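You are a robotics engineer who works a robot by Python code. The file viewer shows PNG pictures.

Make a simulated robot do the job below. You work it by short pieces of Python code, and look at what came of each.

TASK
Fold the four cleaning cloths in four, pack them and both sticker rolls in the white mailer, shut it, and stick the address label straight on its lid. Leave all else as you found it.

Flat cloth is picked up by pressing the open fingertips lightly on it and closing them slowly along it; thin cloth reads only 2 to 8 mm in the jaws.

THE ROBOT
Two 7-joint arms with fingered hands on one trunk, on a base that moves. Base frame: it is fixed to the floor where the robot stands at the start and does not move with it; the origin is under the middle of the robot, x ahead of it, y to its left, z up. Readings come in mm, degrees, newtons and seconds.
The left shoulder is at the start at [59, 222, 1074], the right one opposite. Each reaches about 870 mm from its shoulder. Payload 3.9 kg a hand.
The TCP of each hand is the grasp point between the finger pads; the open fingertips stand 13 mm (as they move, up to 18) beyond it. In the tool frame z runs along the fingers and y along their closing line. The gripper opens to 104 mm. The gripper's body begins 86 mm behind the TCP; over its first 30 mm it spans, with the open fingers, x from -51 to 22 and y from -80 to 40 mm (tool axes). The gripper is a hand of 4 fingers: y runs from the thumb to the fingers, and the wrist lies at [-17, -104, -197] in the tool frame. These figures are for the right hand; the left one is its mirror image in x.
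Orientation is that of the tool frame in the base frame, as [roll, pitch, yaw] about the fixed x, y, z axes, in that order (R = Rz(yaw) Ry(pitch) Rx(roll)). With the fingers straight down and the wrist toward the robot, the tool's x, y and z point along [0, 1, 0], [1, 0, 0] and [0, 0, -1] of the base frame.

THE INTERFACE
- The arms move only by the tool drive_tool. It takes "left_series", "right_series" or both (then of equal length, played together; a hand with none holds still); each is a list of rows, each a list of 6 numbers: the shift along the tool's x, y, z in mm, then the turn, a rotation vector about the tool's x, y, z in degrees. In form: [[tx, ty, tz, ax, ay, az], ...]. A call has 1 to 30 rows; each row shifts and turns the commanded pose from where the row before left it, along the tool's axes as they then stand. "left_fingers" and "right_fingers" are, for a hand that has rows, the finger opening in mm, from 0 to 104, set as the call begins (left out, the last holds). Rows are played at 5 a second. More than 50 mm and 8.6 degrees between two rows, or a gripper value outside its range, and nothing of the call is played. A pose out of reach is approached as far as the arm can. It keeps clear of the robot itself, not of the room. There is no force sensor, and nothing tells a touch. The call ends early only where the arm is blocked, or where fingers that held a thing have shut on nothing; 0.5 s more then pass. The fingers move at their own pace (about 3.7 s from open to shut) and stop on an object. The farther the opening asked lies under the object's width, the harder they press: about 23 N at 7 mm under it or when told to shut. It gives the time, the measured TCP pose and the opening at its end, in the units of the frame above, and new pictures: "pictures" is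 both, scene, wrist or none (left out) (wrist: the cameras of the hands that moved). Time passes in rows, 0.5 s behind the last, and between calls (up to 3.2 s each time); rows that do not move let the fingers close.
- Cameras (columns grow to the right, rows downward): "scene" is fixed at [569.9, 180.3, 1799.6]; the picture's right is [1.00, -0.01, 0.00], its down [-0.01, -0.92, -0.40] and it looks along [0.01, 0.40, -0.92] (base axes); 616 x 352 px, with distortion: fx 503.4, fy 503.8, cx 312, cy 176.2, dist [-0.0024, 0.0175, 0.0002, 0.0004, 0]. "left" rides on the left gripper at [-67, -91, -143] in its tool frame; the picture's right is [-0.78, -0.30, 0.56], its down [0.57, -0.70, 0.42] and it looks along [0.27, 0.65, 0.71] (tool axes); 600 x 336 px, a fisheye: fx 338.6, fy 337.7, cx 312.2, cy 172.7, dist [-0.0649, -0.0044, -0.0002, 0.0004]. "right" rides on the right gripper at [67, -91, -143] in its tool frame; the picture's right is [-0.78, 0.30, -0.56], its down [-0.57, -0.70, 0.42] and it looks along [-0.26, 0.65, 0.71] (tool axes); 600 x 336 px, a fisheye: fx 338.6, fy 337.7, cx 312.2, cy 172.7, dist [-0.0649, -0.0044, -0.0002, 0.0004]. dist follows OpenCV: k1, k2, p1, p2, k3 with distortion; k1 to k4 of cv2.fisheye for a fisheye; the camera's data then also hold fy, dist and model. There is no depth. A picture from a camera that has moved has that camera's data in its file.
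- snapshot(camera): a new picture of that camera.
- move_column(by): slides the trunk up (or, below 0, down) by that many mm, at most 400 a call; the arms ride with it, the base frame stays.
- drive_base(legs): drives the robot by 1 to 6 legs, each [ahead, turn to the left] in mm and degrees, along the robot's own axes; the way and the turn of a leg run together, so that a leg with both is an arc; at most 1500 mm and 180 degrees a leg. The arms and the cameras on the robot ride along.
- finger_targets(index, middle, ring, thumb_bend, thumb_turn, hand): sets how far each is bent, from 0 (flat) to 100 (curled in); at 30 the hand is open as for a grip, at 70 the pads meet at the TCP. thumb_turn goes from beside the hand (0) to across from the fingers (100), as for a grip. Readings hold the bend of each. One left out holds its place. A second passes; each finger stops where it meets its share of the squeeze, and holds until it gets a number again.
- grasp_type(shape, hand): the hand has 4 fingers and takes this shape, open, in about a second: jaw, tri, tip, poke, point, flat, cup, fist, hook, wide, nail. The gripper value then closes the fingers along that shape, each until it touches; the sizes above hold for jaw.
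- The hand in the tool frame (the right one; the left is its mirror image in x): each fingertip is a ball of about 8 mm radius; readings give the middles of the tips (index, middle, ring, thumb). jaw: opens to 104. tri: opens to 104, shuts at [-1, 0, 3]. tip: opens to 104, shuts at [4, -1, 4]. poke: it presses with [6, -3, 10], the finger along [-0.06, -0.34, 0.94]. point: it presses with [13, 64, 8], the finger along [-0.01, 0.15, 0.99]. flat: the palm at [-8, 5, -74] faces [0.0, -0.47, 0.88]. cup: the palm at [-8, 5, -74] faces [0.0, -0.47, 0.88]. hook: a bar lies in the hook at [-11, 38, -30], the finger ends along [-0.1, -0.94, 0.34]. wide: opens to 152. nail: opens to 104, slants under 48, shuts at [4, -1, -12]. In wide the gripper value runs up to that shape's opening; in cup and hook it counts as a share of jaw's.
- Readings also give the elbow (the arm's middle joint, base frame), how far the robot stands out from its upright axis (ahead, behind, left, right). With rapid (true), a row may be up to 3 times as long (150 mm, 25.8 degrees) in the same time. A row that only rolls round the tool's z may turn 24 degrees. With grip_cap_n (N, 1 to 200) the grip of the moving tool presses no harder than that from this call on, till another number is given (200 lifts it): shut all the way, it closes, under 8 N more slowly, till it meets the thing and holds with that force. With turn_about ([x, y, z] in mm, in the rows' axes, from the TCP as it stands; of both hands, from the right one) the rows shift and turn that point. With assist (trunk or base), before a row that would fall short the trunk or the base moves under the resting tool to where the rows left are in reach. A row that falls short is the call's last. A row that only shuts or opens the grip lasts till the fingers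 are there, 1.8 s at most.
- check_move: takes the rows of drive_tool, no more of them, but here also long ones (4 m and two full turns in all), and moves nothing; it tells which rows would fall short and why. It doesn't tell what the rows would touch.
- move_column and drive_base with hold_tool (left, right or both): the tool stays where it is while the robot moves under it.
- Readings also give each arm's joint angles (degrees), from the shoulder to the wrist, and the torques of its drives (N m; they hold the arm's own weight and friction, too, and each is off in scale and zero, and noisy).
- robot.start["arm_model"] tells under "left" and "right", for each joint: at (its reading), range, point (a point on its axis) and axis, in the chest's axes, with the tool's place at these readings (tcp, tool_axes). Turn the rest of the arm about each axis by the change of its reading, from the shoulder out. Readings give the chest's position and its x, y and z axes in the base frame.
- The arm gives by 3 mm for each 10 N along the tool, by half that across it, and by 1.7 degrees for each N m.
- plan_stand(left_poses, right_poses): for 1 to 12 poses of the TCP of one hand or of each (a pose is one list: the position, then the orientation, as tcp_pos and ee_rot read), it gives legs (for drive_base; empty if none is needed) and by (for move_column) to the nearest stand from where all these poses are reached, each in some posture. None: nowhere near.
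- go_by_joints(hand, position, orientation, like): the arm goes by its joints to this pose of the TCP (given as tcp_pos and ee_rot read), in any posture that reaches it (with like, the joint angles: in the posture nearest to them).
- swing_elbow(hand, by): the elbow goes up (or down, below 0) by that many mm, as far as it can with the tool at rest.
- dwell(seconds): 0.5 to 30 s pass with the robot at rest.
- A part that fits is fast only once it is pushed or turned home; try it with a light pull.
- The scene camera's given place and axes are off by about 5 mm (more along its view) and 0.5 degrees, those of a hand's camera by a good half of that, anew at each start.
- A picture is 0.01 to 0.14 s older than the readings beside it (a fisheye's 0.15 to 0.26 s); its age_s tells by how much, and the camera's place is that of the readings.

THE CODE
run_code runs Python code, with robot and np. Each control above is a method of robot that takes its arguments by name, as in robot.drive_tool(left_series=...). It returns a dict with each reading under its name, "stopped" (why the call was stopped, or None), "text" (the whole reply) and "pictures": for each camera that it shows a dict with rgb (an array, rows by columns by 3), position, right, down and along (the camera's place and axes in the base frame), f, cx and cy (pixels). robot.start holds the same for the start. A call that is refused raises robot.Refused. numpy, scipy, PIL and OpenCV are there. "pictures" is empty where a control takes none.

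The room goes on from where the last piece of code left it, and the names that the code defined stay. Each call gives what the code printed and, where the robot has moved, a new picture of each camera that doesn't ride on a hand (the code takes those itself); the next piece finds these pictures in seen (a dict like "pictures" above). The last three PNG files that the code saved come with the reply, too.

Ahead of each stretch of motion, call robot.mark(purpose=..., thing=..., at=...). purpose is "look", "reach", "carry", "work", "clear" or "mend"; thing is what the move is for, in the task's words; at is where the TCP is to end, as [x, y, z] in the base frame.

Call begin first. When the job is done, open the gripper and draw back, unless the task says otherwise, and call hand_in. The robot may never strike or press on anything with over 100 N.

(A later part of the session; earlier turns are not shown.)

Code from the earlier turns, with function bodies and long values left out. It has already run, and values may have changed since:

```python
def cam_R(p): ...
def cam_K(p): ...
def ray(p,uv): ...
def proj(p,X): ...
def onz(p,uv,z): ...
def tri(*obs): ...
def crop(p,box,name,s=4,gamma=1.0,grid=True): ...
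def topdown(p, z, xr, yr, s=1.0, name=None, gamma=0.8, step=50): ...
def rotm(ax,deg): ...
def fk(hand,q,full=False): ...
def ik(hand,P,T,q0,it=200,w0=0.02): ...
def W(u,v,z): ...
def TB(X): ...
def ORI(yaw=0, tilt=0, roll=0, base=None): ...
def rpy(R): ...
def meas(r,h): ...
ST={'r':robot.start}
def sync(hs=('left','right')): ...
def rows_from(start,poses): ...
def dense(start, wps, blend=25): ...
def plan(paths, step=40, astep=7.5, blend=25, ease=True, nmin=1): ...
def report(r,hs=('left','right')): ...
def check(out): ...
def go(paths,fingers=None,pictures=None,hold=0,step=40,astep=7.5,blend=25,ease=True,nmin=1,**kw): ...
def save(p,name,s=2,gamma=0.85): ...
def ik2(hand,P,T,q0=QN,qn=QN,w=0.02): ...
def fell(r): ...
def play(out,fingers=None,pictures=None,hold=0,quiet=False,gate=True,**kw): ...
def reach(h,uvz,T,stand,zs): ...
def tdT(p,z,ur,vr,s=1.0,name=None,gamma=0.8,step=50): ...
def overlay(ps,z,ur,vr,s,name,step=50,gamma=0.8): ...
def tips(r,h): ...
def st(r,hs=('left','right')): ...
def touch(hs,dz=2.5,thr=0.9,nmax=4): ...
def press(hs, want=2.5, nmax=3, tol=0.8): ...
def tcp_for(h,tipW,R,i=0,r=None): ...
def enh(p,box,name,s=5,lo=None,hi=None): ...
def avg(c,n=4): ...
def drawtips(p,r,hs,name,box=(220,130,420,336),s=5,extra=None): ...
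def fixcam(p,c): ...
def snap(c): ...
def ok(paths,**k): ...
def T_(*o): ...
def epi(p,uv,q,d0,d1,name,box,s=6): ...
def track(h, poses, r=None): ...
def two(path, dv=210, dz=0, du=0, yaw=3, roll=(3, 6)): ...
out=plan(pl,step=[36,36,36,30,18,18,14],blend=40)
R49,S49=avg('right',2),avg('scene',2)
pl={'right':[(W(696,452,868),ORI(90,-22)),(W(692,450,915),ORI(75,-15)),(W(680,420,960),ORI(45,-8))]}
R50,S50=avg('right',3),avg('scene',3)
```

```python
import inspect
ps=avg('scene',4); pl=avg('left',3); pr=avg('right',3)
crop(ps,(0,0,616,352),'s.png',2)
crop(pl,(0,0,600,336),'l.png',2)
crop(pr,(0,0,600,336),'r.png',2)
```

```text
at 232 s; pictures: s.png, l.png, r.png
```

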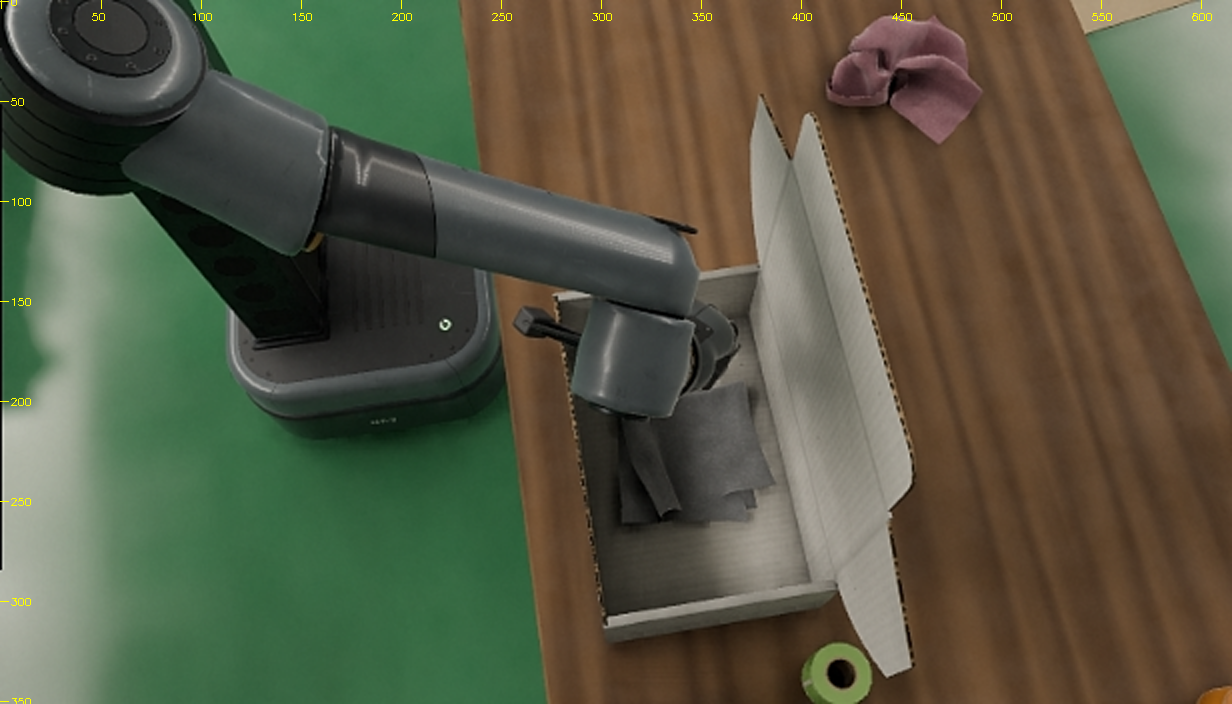

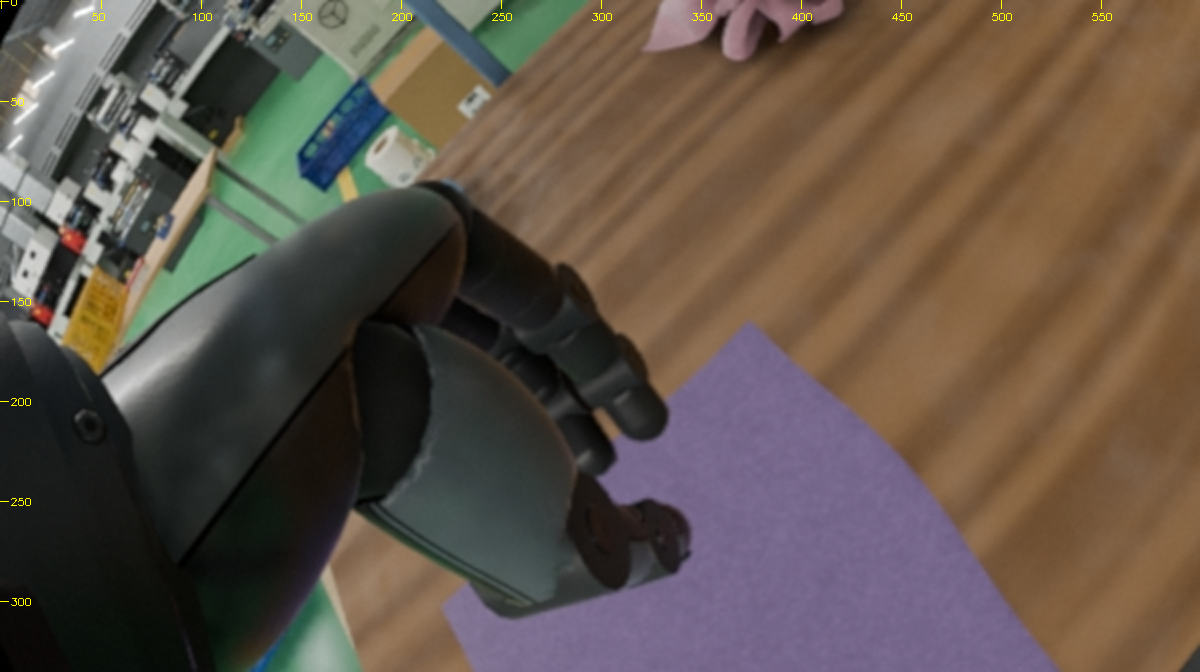

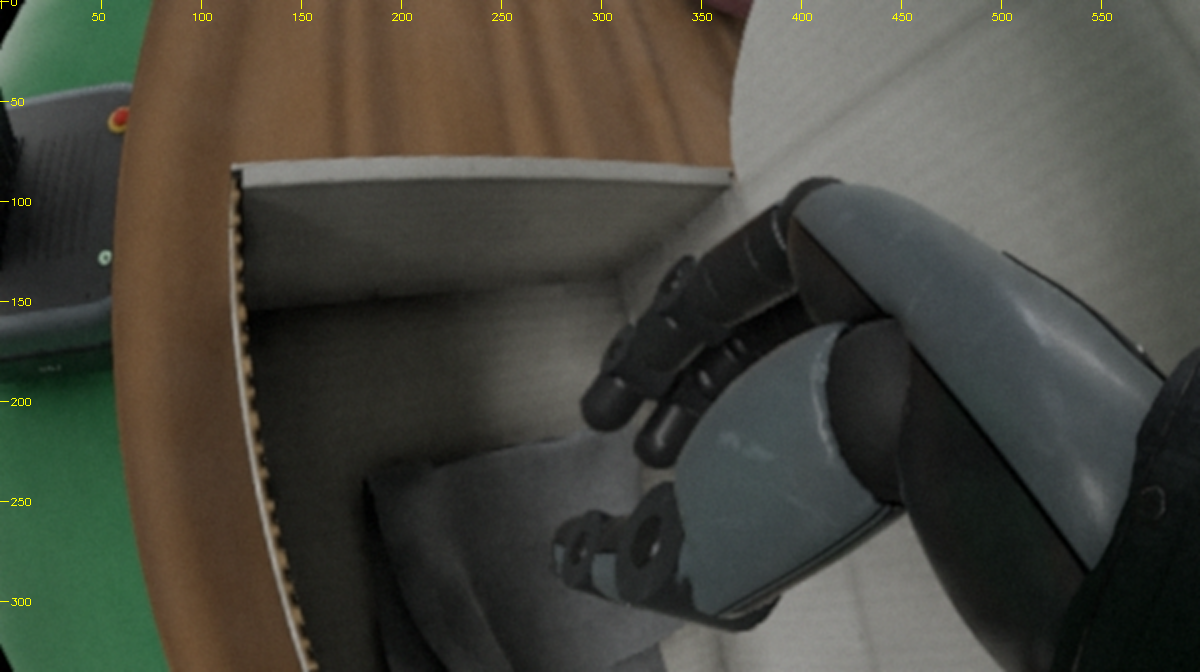

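```python
import dis
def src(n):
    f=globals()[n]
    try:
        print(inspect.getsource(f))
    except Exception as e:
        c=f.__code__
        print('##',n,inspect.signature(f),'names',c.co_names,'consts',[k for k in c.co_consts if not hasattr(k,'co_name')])
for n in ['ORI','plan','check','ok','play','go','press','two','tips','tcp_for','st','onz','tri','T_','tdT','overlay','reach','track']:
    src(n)
enh(ps,(290,170,410,280),'g.png',8)
```

```text
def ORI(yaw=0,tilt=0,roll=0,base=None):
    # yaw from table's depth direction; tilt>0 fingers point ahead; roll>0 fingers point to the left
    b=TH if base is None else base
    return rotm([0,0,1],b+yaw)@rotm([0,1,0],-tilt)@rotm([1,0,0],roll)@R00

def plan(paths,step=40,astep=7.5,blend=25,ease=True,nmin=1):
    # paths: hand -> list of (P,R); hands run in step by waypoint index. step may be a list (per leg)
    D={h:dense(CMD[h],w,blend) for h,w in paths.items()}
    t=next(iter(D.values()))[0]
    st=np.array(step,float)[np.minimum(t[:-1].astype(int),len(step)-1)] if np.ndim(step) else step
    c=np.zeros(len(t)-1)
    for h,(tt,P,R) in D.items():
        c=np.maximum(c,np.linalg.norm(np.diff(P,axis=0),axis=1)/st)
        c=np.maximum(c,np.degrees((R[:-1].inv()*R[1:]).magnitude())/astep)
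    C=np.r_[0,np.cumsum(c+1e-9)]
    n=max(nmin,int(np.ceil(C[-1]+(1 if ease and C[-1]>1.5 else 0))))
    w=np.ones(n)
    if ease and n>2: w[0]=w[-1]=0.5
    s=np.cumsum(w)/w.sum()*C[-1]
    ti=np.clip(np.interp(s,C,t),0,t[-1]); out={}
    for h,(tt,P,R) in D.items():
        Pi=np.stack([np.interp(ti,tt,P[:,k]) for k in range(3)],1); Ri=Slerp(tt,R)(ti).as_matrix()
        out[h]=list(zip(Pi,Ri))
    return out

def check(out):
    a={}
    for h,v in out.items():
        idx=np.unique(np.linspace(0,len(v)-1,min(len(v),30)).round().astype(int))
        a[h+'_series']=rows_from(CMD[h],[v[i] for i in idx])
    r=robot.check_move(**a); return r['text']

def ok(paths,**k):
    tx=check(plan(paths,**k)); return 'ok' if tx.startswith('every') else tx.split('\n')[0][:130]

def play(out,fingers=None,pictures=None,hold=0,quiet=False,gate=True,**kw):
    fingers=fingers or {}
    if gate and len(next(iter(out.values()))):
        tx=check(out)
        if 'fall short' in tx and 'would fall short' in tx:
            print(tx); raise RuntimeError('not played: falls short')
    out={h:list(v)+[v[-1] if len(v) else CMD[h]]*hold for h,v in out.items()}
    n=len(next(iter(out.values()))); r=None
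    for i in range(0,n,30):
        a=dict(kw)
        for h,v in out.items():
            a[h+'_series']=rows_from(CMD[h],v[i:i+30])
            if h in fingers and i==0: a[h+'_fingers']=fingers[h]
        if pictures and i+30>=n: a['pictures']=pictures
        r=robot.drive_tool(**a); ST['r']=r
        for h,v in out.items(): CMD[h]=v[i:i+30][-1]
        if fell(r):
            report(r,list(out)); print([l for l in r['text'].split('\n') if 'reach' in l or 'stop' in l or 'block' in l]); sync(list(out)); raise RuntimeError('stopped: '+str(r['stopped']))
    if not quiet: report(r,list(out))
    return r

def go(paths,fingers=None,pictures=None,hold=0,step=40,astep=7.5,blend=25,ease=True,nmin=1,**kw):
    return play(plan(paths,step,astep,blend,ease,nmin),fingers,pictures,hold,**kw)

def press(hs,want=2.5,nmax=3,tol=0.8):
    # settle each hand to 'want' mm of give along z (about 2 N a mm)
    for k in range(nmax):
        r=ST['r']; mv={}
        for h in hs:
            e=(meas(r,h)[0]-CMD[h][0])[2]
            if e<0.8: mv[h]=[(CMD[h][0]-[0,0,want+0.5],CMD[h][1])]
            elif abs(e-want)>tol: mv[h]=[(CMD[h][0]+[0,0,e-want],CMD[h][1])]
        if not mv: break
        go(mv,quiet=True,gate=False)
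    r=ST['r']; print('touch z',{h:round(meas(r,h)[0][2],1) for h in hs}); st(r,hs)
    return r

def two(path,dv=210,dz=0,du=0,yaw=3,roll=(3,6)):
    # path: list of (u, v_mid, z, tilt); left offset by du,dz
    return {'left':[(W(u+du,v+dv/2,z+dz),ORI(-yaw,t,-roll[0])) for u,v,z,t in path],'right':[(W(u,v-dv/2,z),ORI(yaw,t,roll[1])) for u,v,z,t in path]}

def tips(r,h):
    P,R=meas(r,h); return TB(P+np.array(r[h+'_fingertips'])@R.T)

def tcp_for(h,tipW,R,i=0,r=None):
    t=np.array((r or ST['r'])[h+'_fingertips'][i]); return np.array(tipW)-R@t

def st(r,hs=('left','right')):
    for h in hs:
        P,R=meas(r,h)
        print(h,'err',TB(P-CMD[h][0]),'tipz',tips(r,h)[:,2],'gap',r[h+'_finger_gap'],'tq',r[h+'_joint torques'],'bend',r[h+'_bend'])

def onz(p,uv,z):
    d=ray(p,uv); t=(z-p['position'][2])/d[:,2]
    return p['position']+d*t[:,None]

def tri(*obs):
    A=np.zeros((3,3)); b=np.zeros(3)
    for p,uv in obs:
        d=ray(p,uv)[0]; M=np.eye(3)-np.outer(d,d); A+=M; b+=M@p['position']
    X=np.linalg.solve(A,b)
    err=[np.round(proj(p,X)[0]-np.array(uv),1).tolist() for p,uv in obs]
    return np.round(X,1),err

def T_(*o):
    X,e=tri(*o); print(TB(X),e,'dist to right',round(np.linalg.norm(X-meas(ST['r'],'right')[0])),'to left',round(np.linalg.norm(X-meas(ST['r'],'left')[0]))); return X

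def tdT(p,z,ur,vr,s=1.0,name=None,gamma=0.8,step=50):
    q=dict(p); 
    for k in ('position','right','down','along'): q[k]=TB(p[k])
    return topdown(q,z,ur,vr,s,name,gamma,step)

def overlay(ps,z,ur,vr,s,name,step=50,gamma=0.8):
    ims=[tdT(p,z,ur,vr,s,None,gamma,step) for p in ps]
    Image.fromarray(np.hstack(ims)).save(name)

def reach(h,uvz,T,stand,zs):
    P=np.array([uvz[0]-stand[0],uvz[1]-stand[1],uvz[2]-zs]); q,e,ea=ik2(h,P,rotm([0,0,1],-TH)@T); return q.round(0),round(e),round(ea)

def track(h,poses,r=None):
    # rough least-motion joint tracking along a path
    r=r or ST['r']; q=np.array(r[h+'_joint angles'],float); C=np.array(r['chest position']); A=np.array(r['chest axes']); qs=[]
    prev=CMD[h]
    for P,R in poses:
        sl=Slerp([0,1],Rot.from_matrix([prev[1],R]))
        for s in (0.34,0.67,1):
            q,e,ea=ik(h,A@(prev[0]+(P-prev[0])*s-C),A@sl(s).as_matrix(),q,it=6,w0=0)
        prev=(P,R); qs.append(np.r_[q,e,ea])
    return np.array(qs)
at 232 s; pictures: g.png
```

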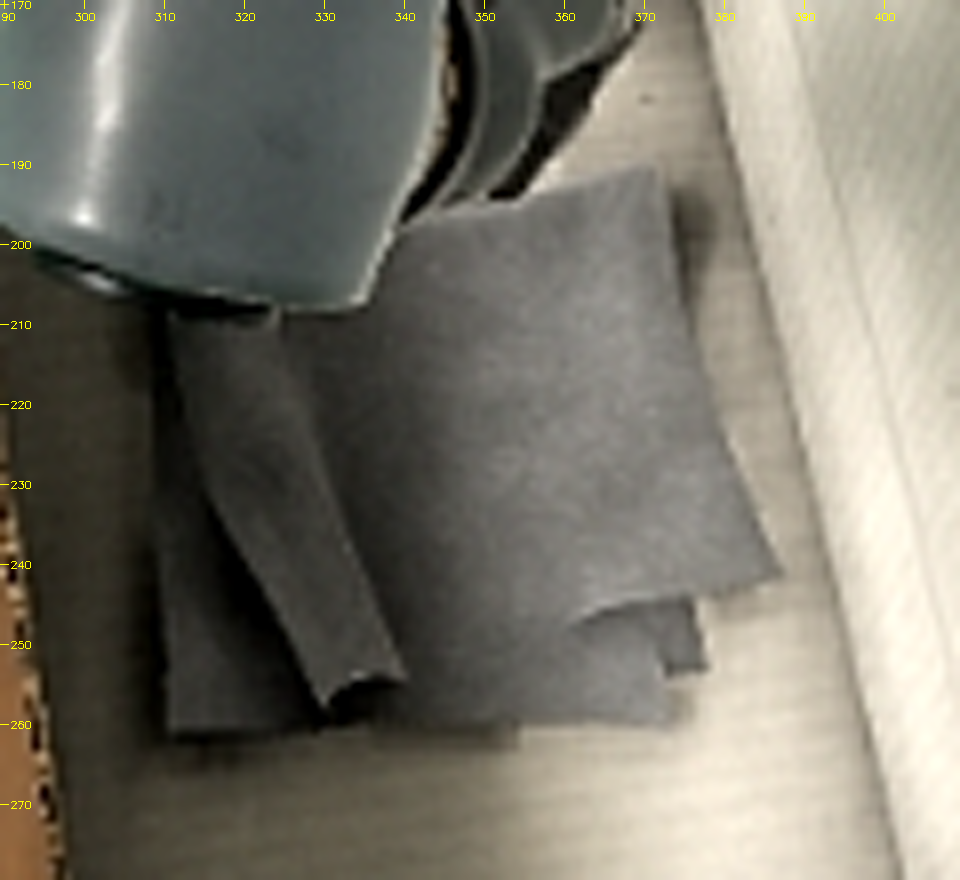

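```python
robot.mark(purpose='mend',thing='grey cleaning cloth',at=W(672,348,845).tolist())
pth={'right':[(W(672,352,900),ORI(19,-10))]}
print(ok(pth))
r=go(pth,fingers={'right':28},step=25)
pa=avg('right',4); psa=avg('scene',3)
enh(pa,(150,130,420,336),'a.png',4)
overlay([ps,pa],832,(590,810),(280,500),3,'o.png',step=20)
```

```text
ok
right uvz [672.6 352.6 900.5] err [0.6 0.6 0.5] aerr [ 0.3  0.1 -0.1] gap 26.3 q [ 17.  73. -50.  57. 123. -36. -60.]
t 233.9
at 234 s; pictures: scene, a.png, o.png
```

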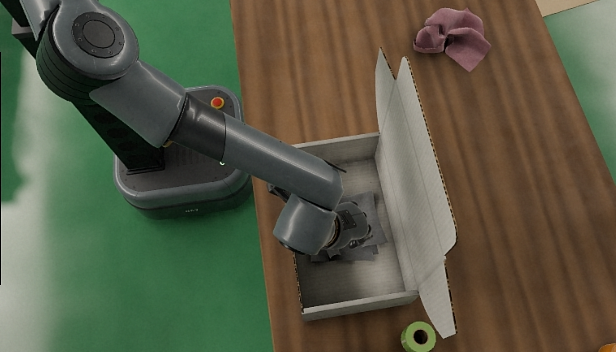

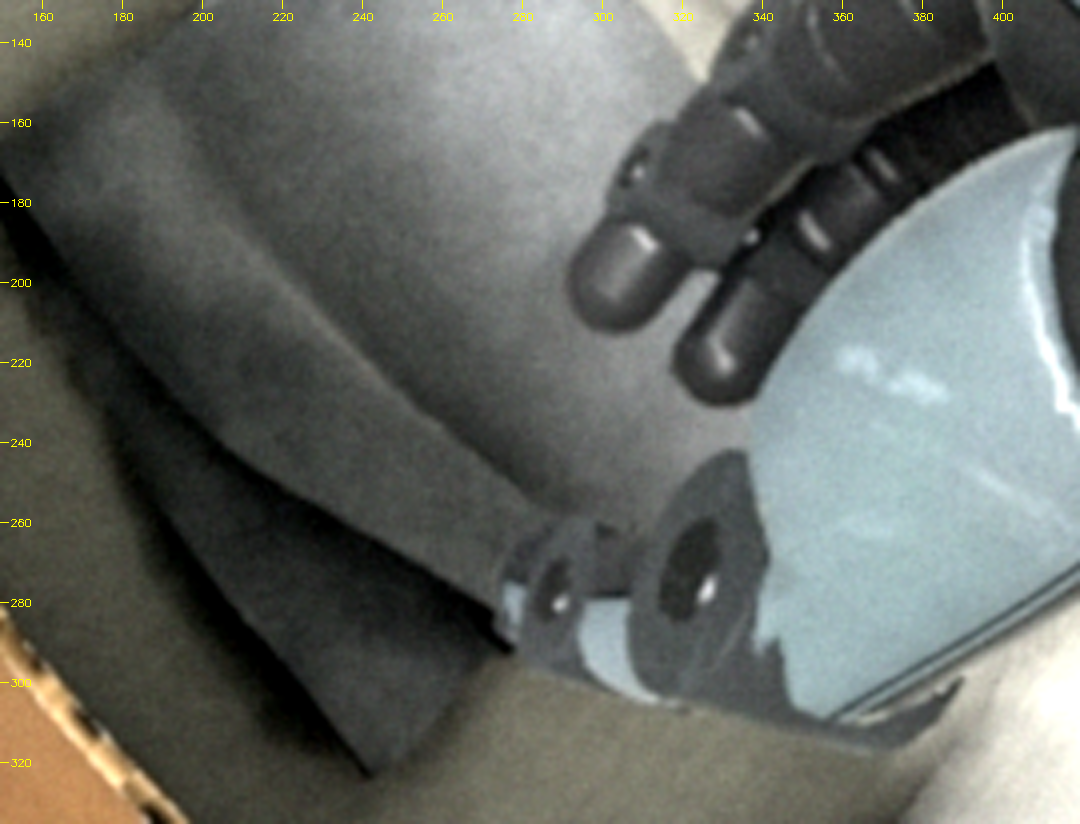

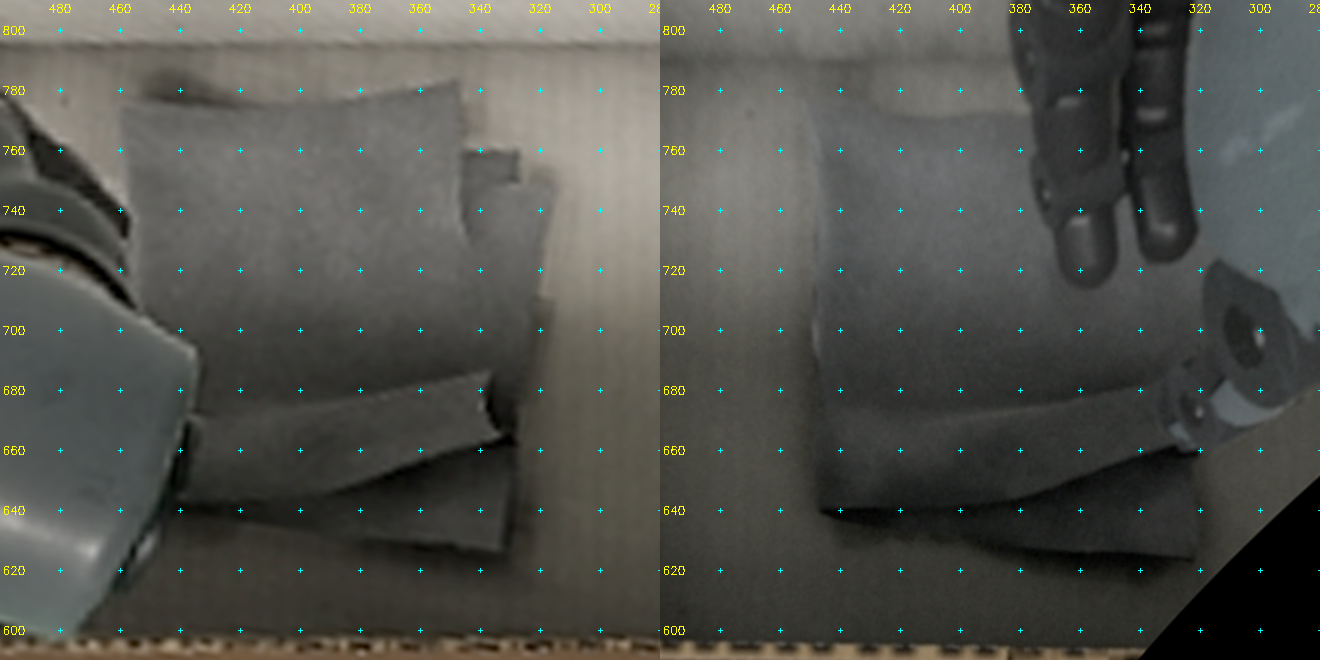

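```python
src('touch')
r=go({'right':[(W(670,345,849),ORI(15,-10))]},step=20)
st(r,['right'])
pb=avg('right',4)
enh(pb,(200,130,400,336),'a.png',5)
overlay([pa,pb],832,(590,810),(280,500),3,'o.png',step=20)
```

```text
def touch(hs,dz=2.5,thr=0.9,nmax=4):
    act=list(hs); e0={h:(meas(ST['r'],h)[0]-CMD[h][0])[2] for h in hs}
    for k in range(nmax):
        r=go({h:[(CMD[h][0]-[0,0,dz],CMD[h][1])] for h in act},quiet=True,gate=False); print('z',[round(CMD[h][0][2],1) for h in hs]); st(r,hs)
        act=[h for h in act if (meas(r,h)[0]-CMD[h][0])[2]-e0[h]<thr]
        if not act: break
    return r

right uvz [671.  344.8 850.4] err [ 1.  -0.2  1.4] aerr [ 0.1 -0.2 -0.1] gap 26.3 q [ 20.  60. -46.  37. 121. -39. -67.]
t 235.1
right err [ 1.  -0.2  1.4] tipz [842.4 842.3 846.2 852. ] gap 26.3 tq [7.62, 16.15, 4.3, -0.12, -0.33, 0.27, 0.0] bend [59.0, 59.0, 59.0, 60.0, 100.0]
at 235 s; pictures: scene, a.png, o.png
```

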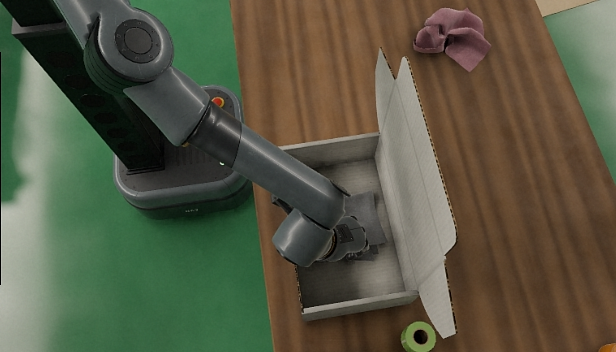

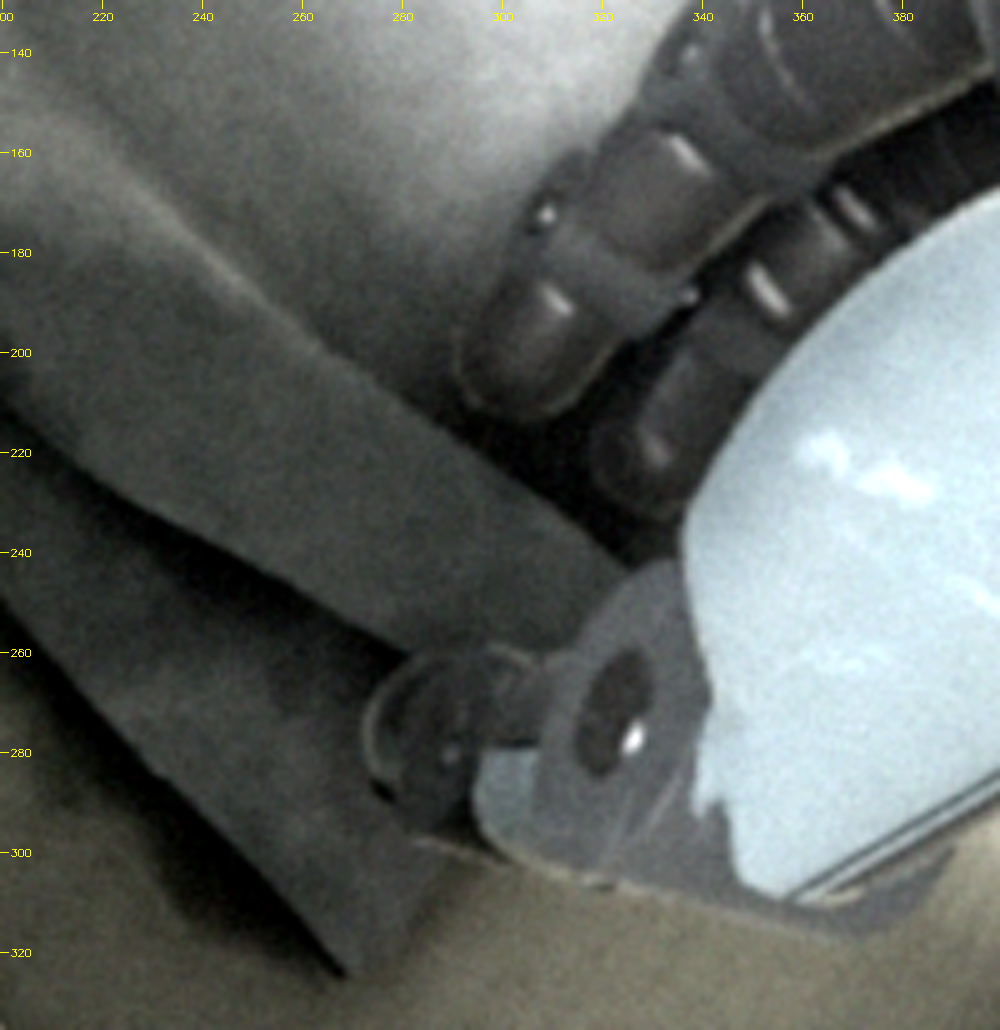

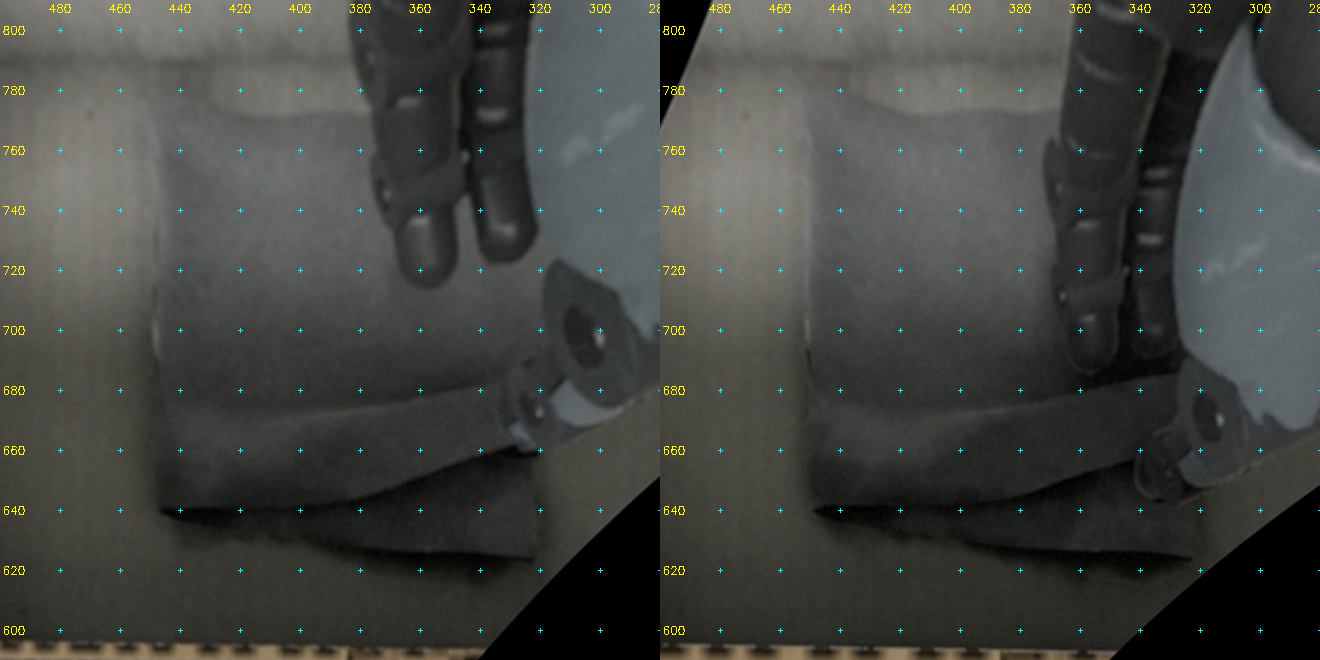

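```python
R15=ORI(15,-10)
out={'right':[(W(670,345,849-z),R15) for z in (0.5,1.2,2,2.8,3.3,3.3,3.3)]}
r=play(out,fingers={'right':0},gate=False)
st(r,['right'])
r=go({'right':[(W(667,345,857),R15)]},step=10)
pc=avg('right',4); psc=avg('scene',3)
enh(pc,(200,130,400,336),'a.png',5)
overlay([pb,pc],832,(590,810),(280,500),3,'o.png',step=20)
enh(psc,(290,170,410,280),'g.png',8)
```

```text
right uvz [670.9 345.4 846.8] err [0.9 0.4 1.1] aerr [ 0.1 -0.2 -0.1] gap 0.0 q [ 21.  58. -45.  36. 121. -39. -68.]
t 238.0
right err [0.9 0.4 1.1] tipz [841.8 841.9 846.9 844.1] gap 0.0 tq [8.07, 15.51, 4.32, -0.3, -0.24, 0.17, -0.04] bend [70.0, 71.0, 72.0, 70.0, 100.0]
right uvz [668.2 344.8 857.5] err [ 1.2 -0.2  0.5] aerr [ 0.1 -0.2 -0.2] gap 0.0 q [ 18.  63. -46.  43. 122. -37. -64.]
t 238.9
at 239 s; pictures: scene, a.png, o.png, g.png
```

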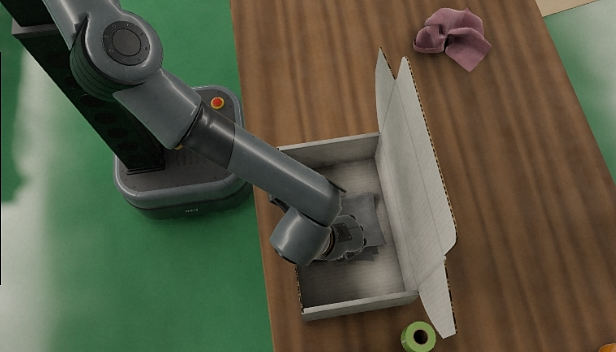

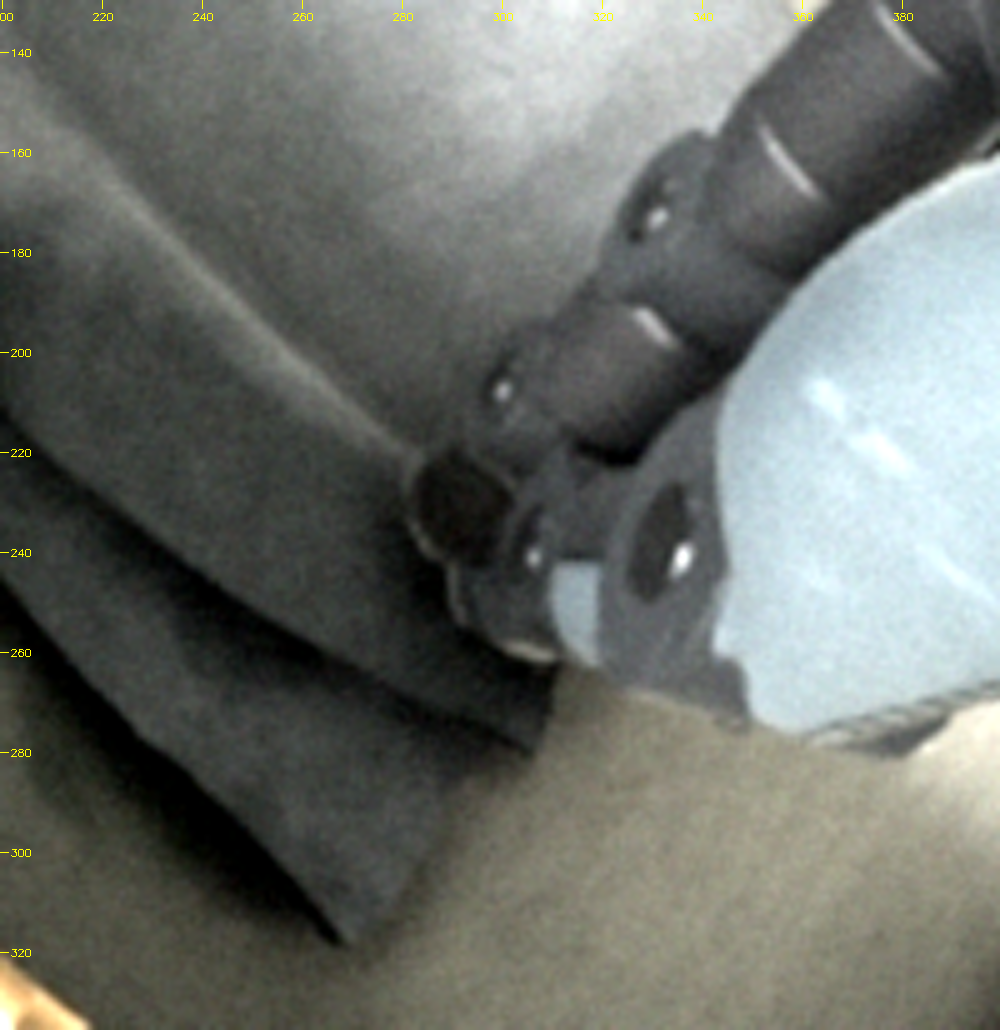

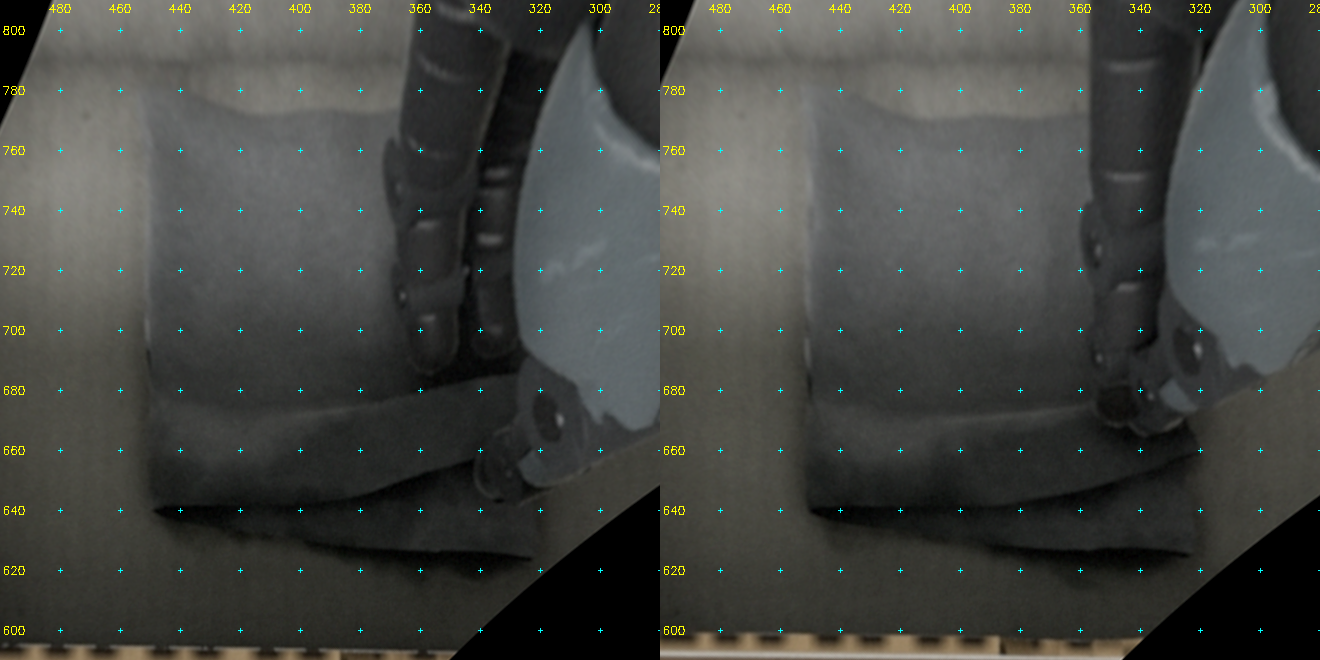

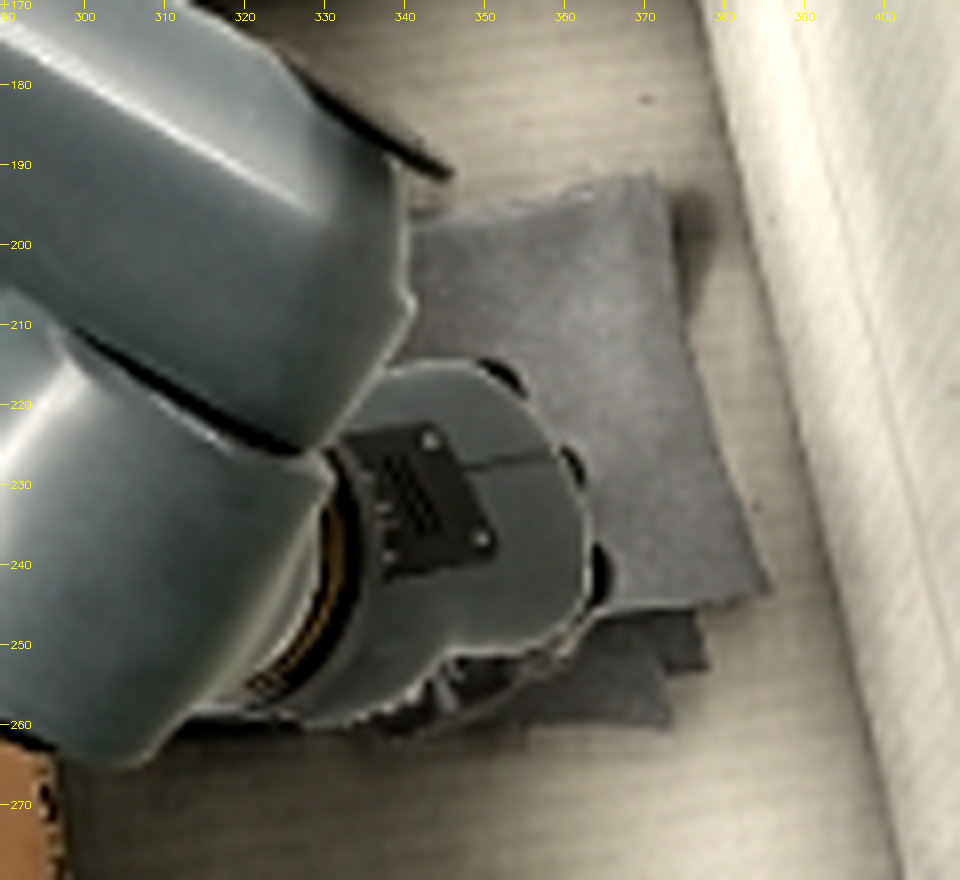

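```python
pl=avg('left',4)
print(TB(onz(pl,[(375,161),(221,303),(440,222),(530,336),(236,336),(333,196),(306,219)],821)))
overlay([pl],821,(500,900),(950,1350),2.2,'o.png',step=50)
print(ST['r']['chest position'])
```

```text
[[ 816.7 1012.4  821. ]
 [ 835.6 1272.6  821. ]
 [ 712.7 1015.3  821. ]
 [ 573.6 1030.7  821. ]
 [ 782.1 1272.9  821. ]
 [ 826.3 1071.6  821. ]
 [ 831.8 1111.9  821. ]]
[109.7, 996.4, 1429.1]
at 241 s; pictures: o.png
```

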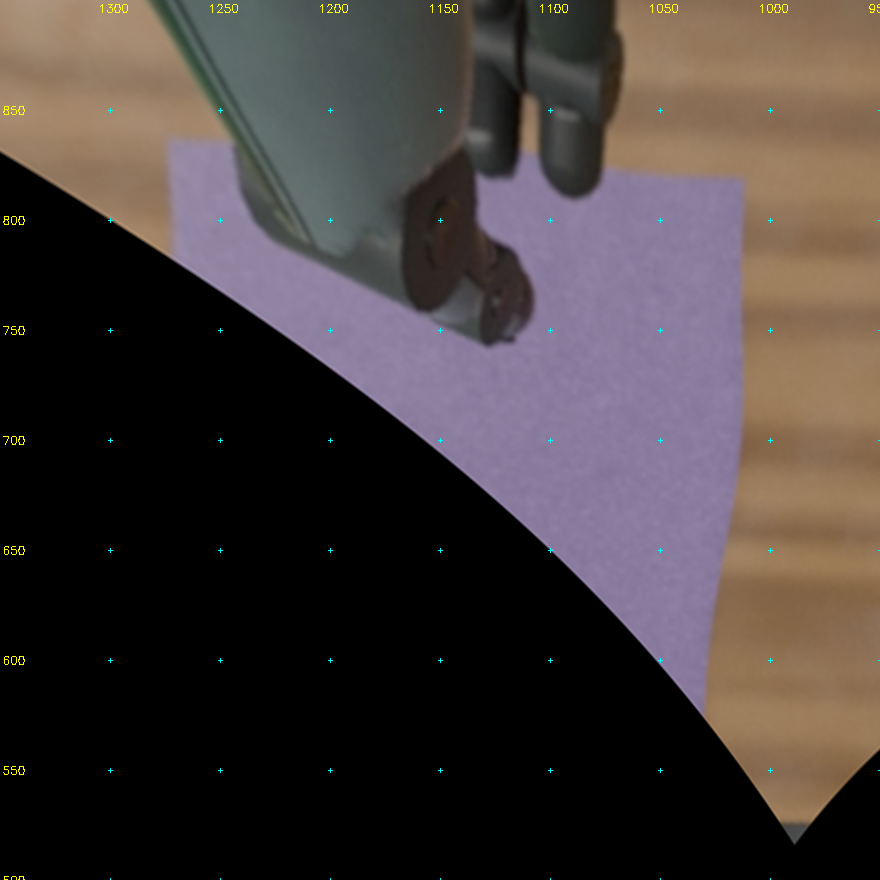

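```python
robot.mark(purpose='reach',thing='lilac cleaning cloth',at=W(690,1045,835).tolist())
pth={'right':[(W(668,347,900),ORI(15,-10)),(W(675,420,1000),ORI(12,-6)),(W(685,800,1000),ORI(2,0)),(W(688,1040,940),ORI(-4,0))],
     'left':[(W(700,1085,966),ORI(-14,0)),(W(700,1130,966),ORI(-12,0)),(W(703,1230,955),ORI(-6,0)),(W(704,1255,940),ORI(-4,0))]}
print(ok(pth,step=[25,40,48,45],blend=50))
print(ok({'right':pth['right']+[(W(688,1040,830),ORI(-4,0))],'left':pth['left']+[(W(704,1255,828),ORI(-4,0))]},step=45))
```

```text
ok
ok
at 241 s; pictures: scene
```

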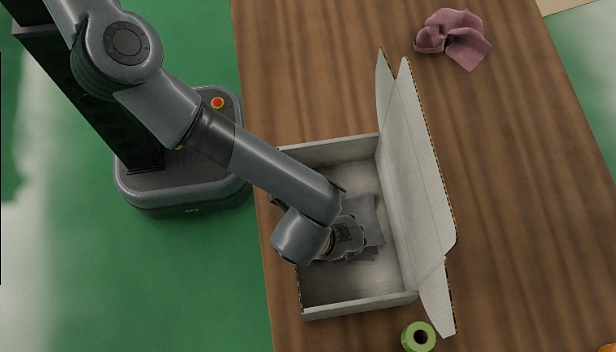

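```python
r=go(pth,fingers={'right':54,'left':54},step=[25,40,48,45],blend=50)
pl1=avg('left',4); pr1=avg('right',4)
overlay([pl1,pr1],821,(520,880),(980,1320),2,'o.png',step=20)
crop(pl1,(0,0,600,336),'l.png',2)
crop(pr1,(0,0,600,336),'r.png',2)
```

```text
right uvz [ 689.8 1040.1  940.7] err [1.8 0.1 0.7] aerr [ 0.   0.2 -0. ] gap 53.1 q [ 20.  12. -72.  90. -15. -79.  84.]
left uvz [ 703.7 1256.5  939.7] err [-0.3  1.5 -0.3] aerr [0.  0.1 0.1] gap 54.1 q [  50.   79. -112.  109.  -19.  -32.  122.]
t 246.2
at 246 s; pictures: scene, o.png, l.png, r.png
```

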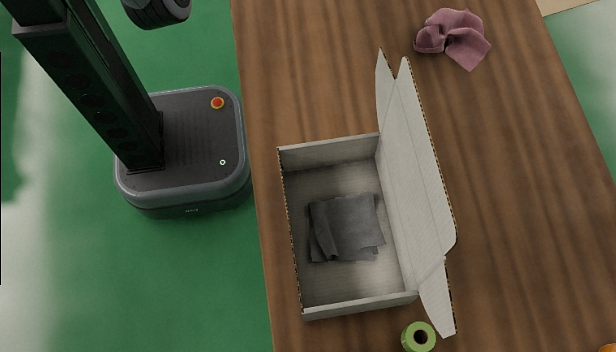

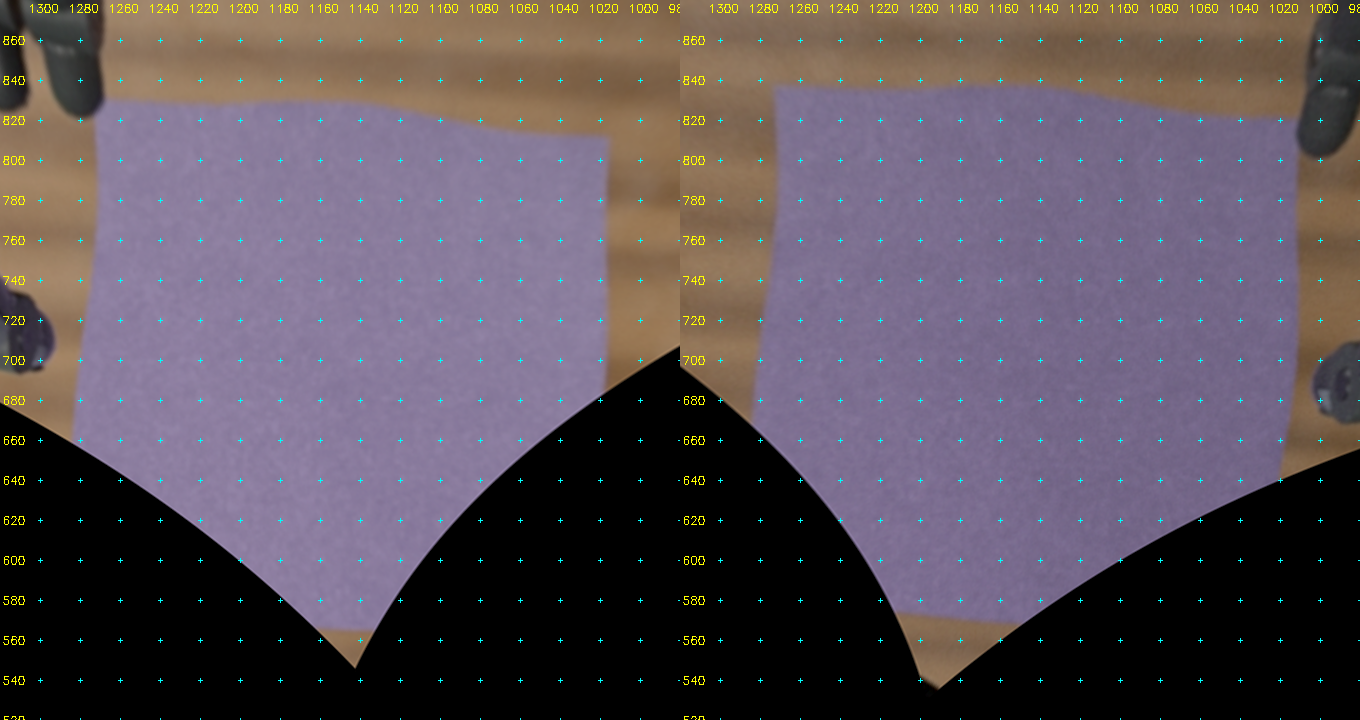

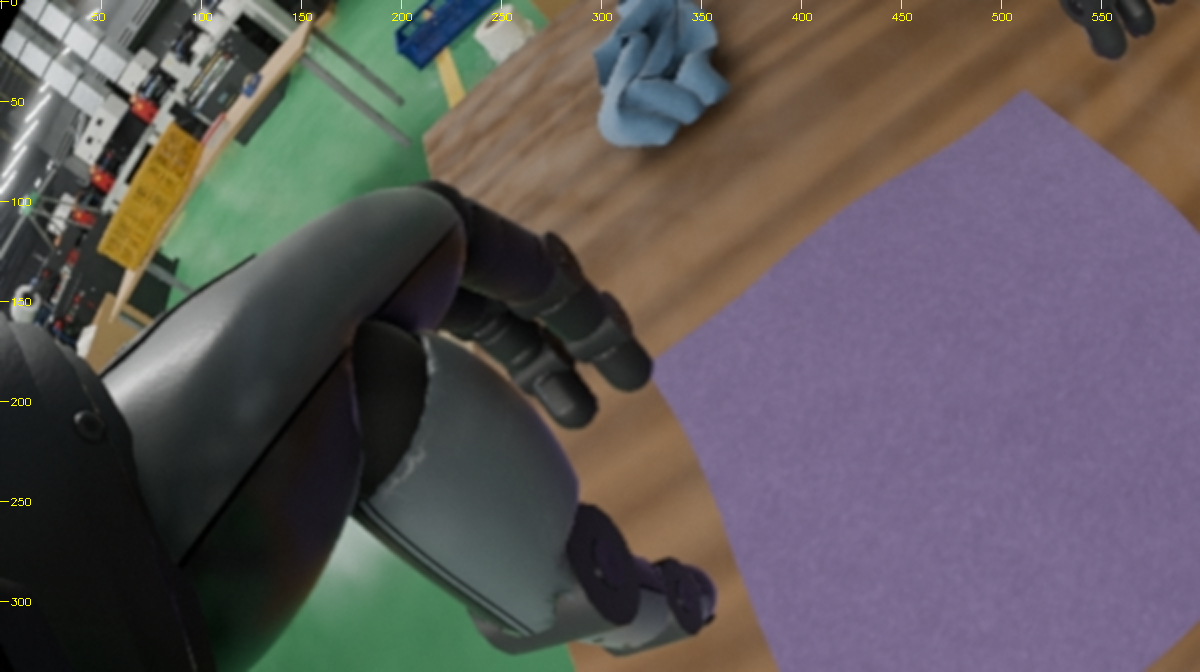

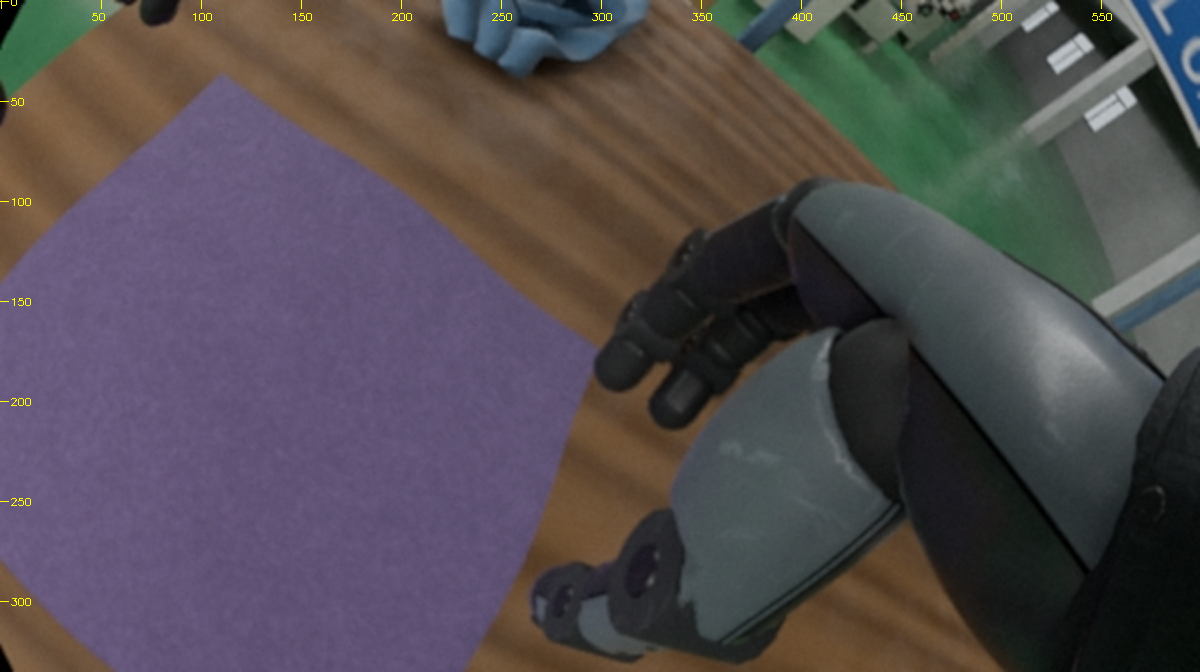

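```python
R4=ORI(-4,0.5)
r=go({'right':[(W(691,1036,850),R4),(W(691,1036,831),R4)],'left':[(W(704,1256,847),R4),(W(704,1256,827.5),R4)]},step=[35,12],blend=10)
st(r)
r=press(['left','right'],3.5)
pl2=avg('left',3); pr2=avg('right',3)
overlay([pl2,pr2],822,(520,880),(980,1320),2,'o.png',step=20)
print(tips(r,'left'),tips(r,'right'))
```

```text
right uvz [ 692.4 1036.6  833.6] err [1.4 0.6 2.6] aerr [ 0.1 -0.   0.1] gap 53.1 q [ 20.   6. -76.  66. -20. -62.  94.]
left uvz [ 703.6 1256.2  831.1] err [-0.4  0.2  3.6] aerr [0.  0.1 0.1] gap 54.9 q [  37.   63. -105.   84.  -33.  -28.  135.]
t 247.8
left err [-0.4  0.2  3.6] tipz [827.3 827.4 831.5 828.1] gap 54.9 tq [8.08, 7.43, 2.8, 1.77, -0.09, -0.05, -0.01] bend [49.0, 49.0, 49.0, 48.0, 100.0]
right err [1.4 0.6 2.6] tipz [830.2 830.  834.3 830.6] gap 53.1 tq [5.57, -4.16, 2.72, 5.68, -0.68, -0.09, -0.09] bend [50.0, 49.0, 49.0, 50.0, 100.0]
touch z {'left': np.float64(830.8), 'right': np.float64(833.8)}
left err [-1.1  0.5  3.3] tipz [826.9 827.1 831.2 826.7] gap 54.3 tq [7.15, 6.09, 3.15, 1.37, -0.17, -0.14, 0.08] bend [49.0, 49.0, 49.0, 49.0, 100.0]
right err [1.2 0.7 3.7] tipz [830.4 830.1 834.5 830.2] gap 53.7 tq [4.84, -3.64, 2.26, 4.95, -0.32, 0.02, -0.1] bend [50.0, 49.0, 49.0, 48.0, 100.0]
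[[ 738.  1244.1  826.9]
 [ 738.8 1265.3  827.1]
 [ 740.  1286.7  831.2]
 [ 666.6 1259.4  826.7]] [[ 726.9 1044.   830.4]
 [ 726.3 1023.7  830.1]
 [ 725.  1001.7  834.5]
 [ 657.  1039.3  830.2]]
at 248 s; pictures: scene, o.png
```

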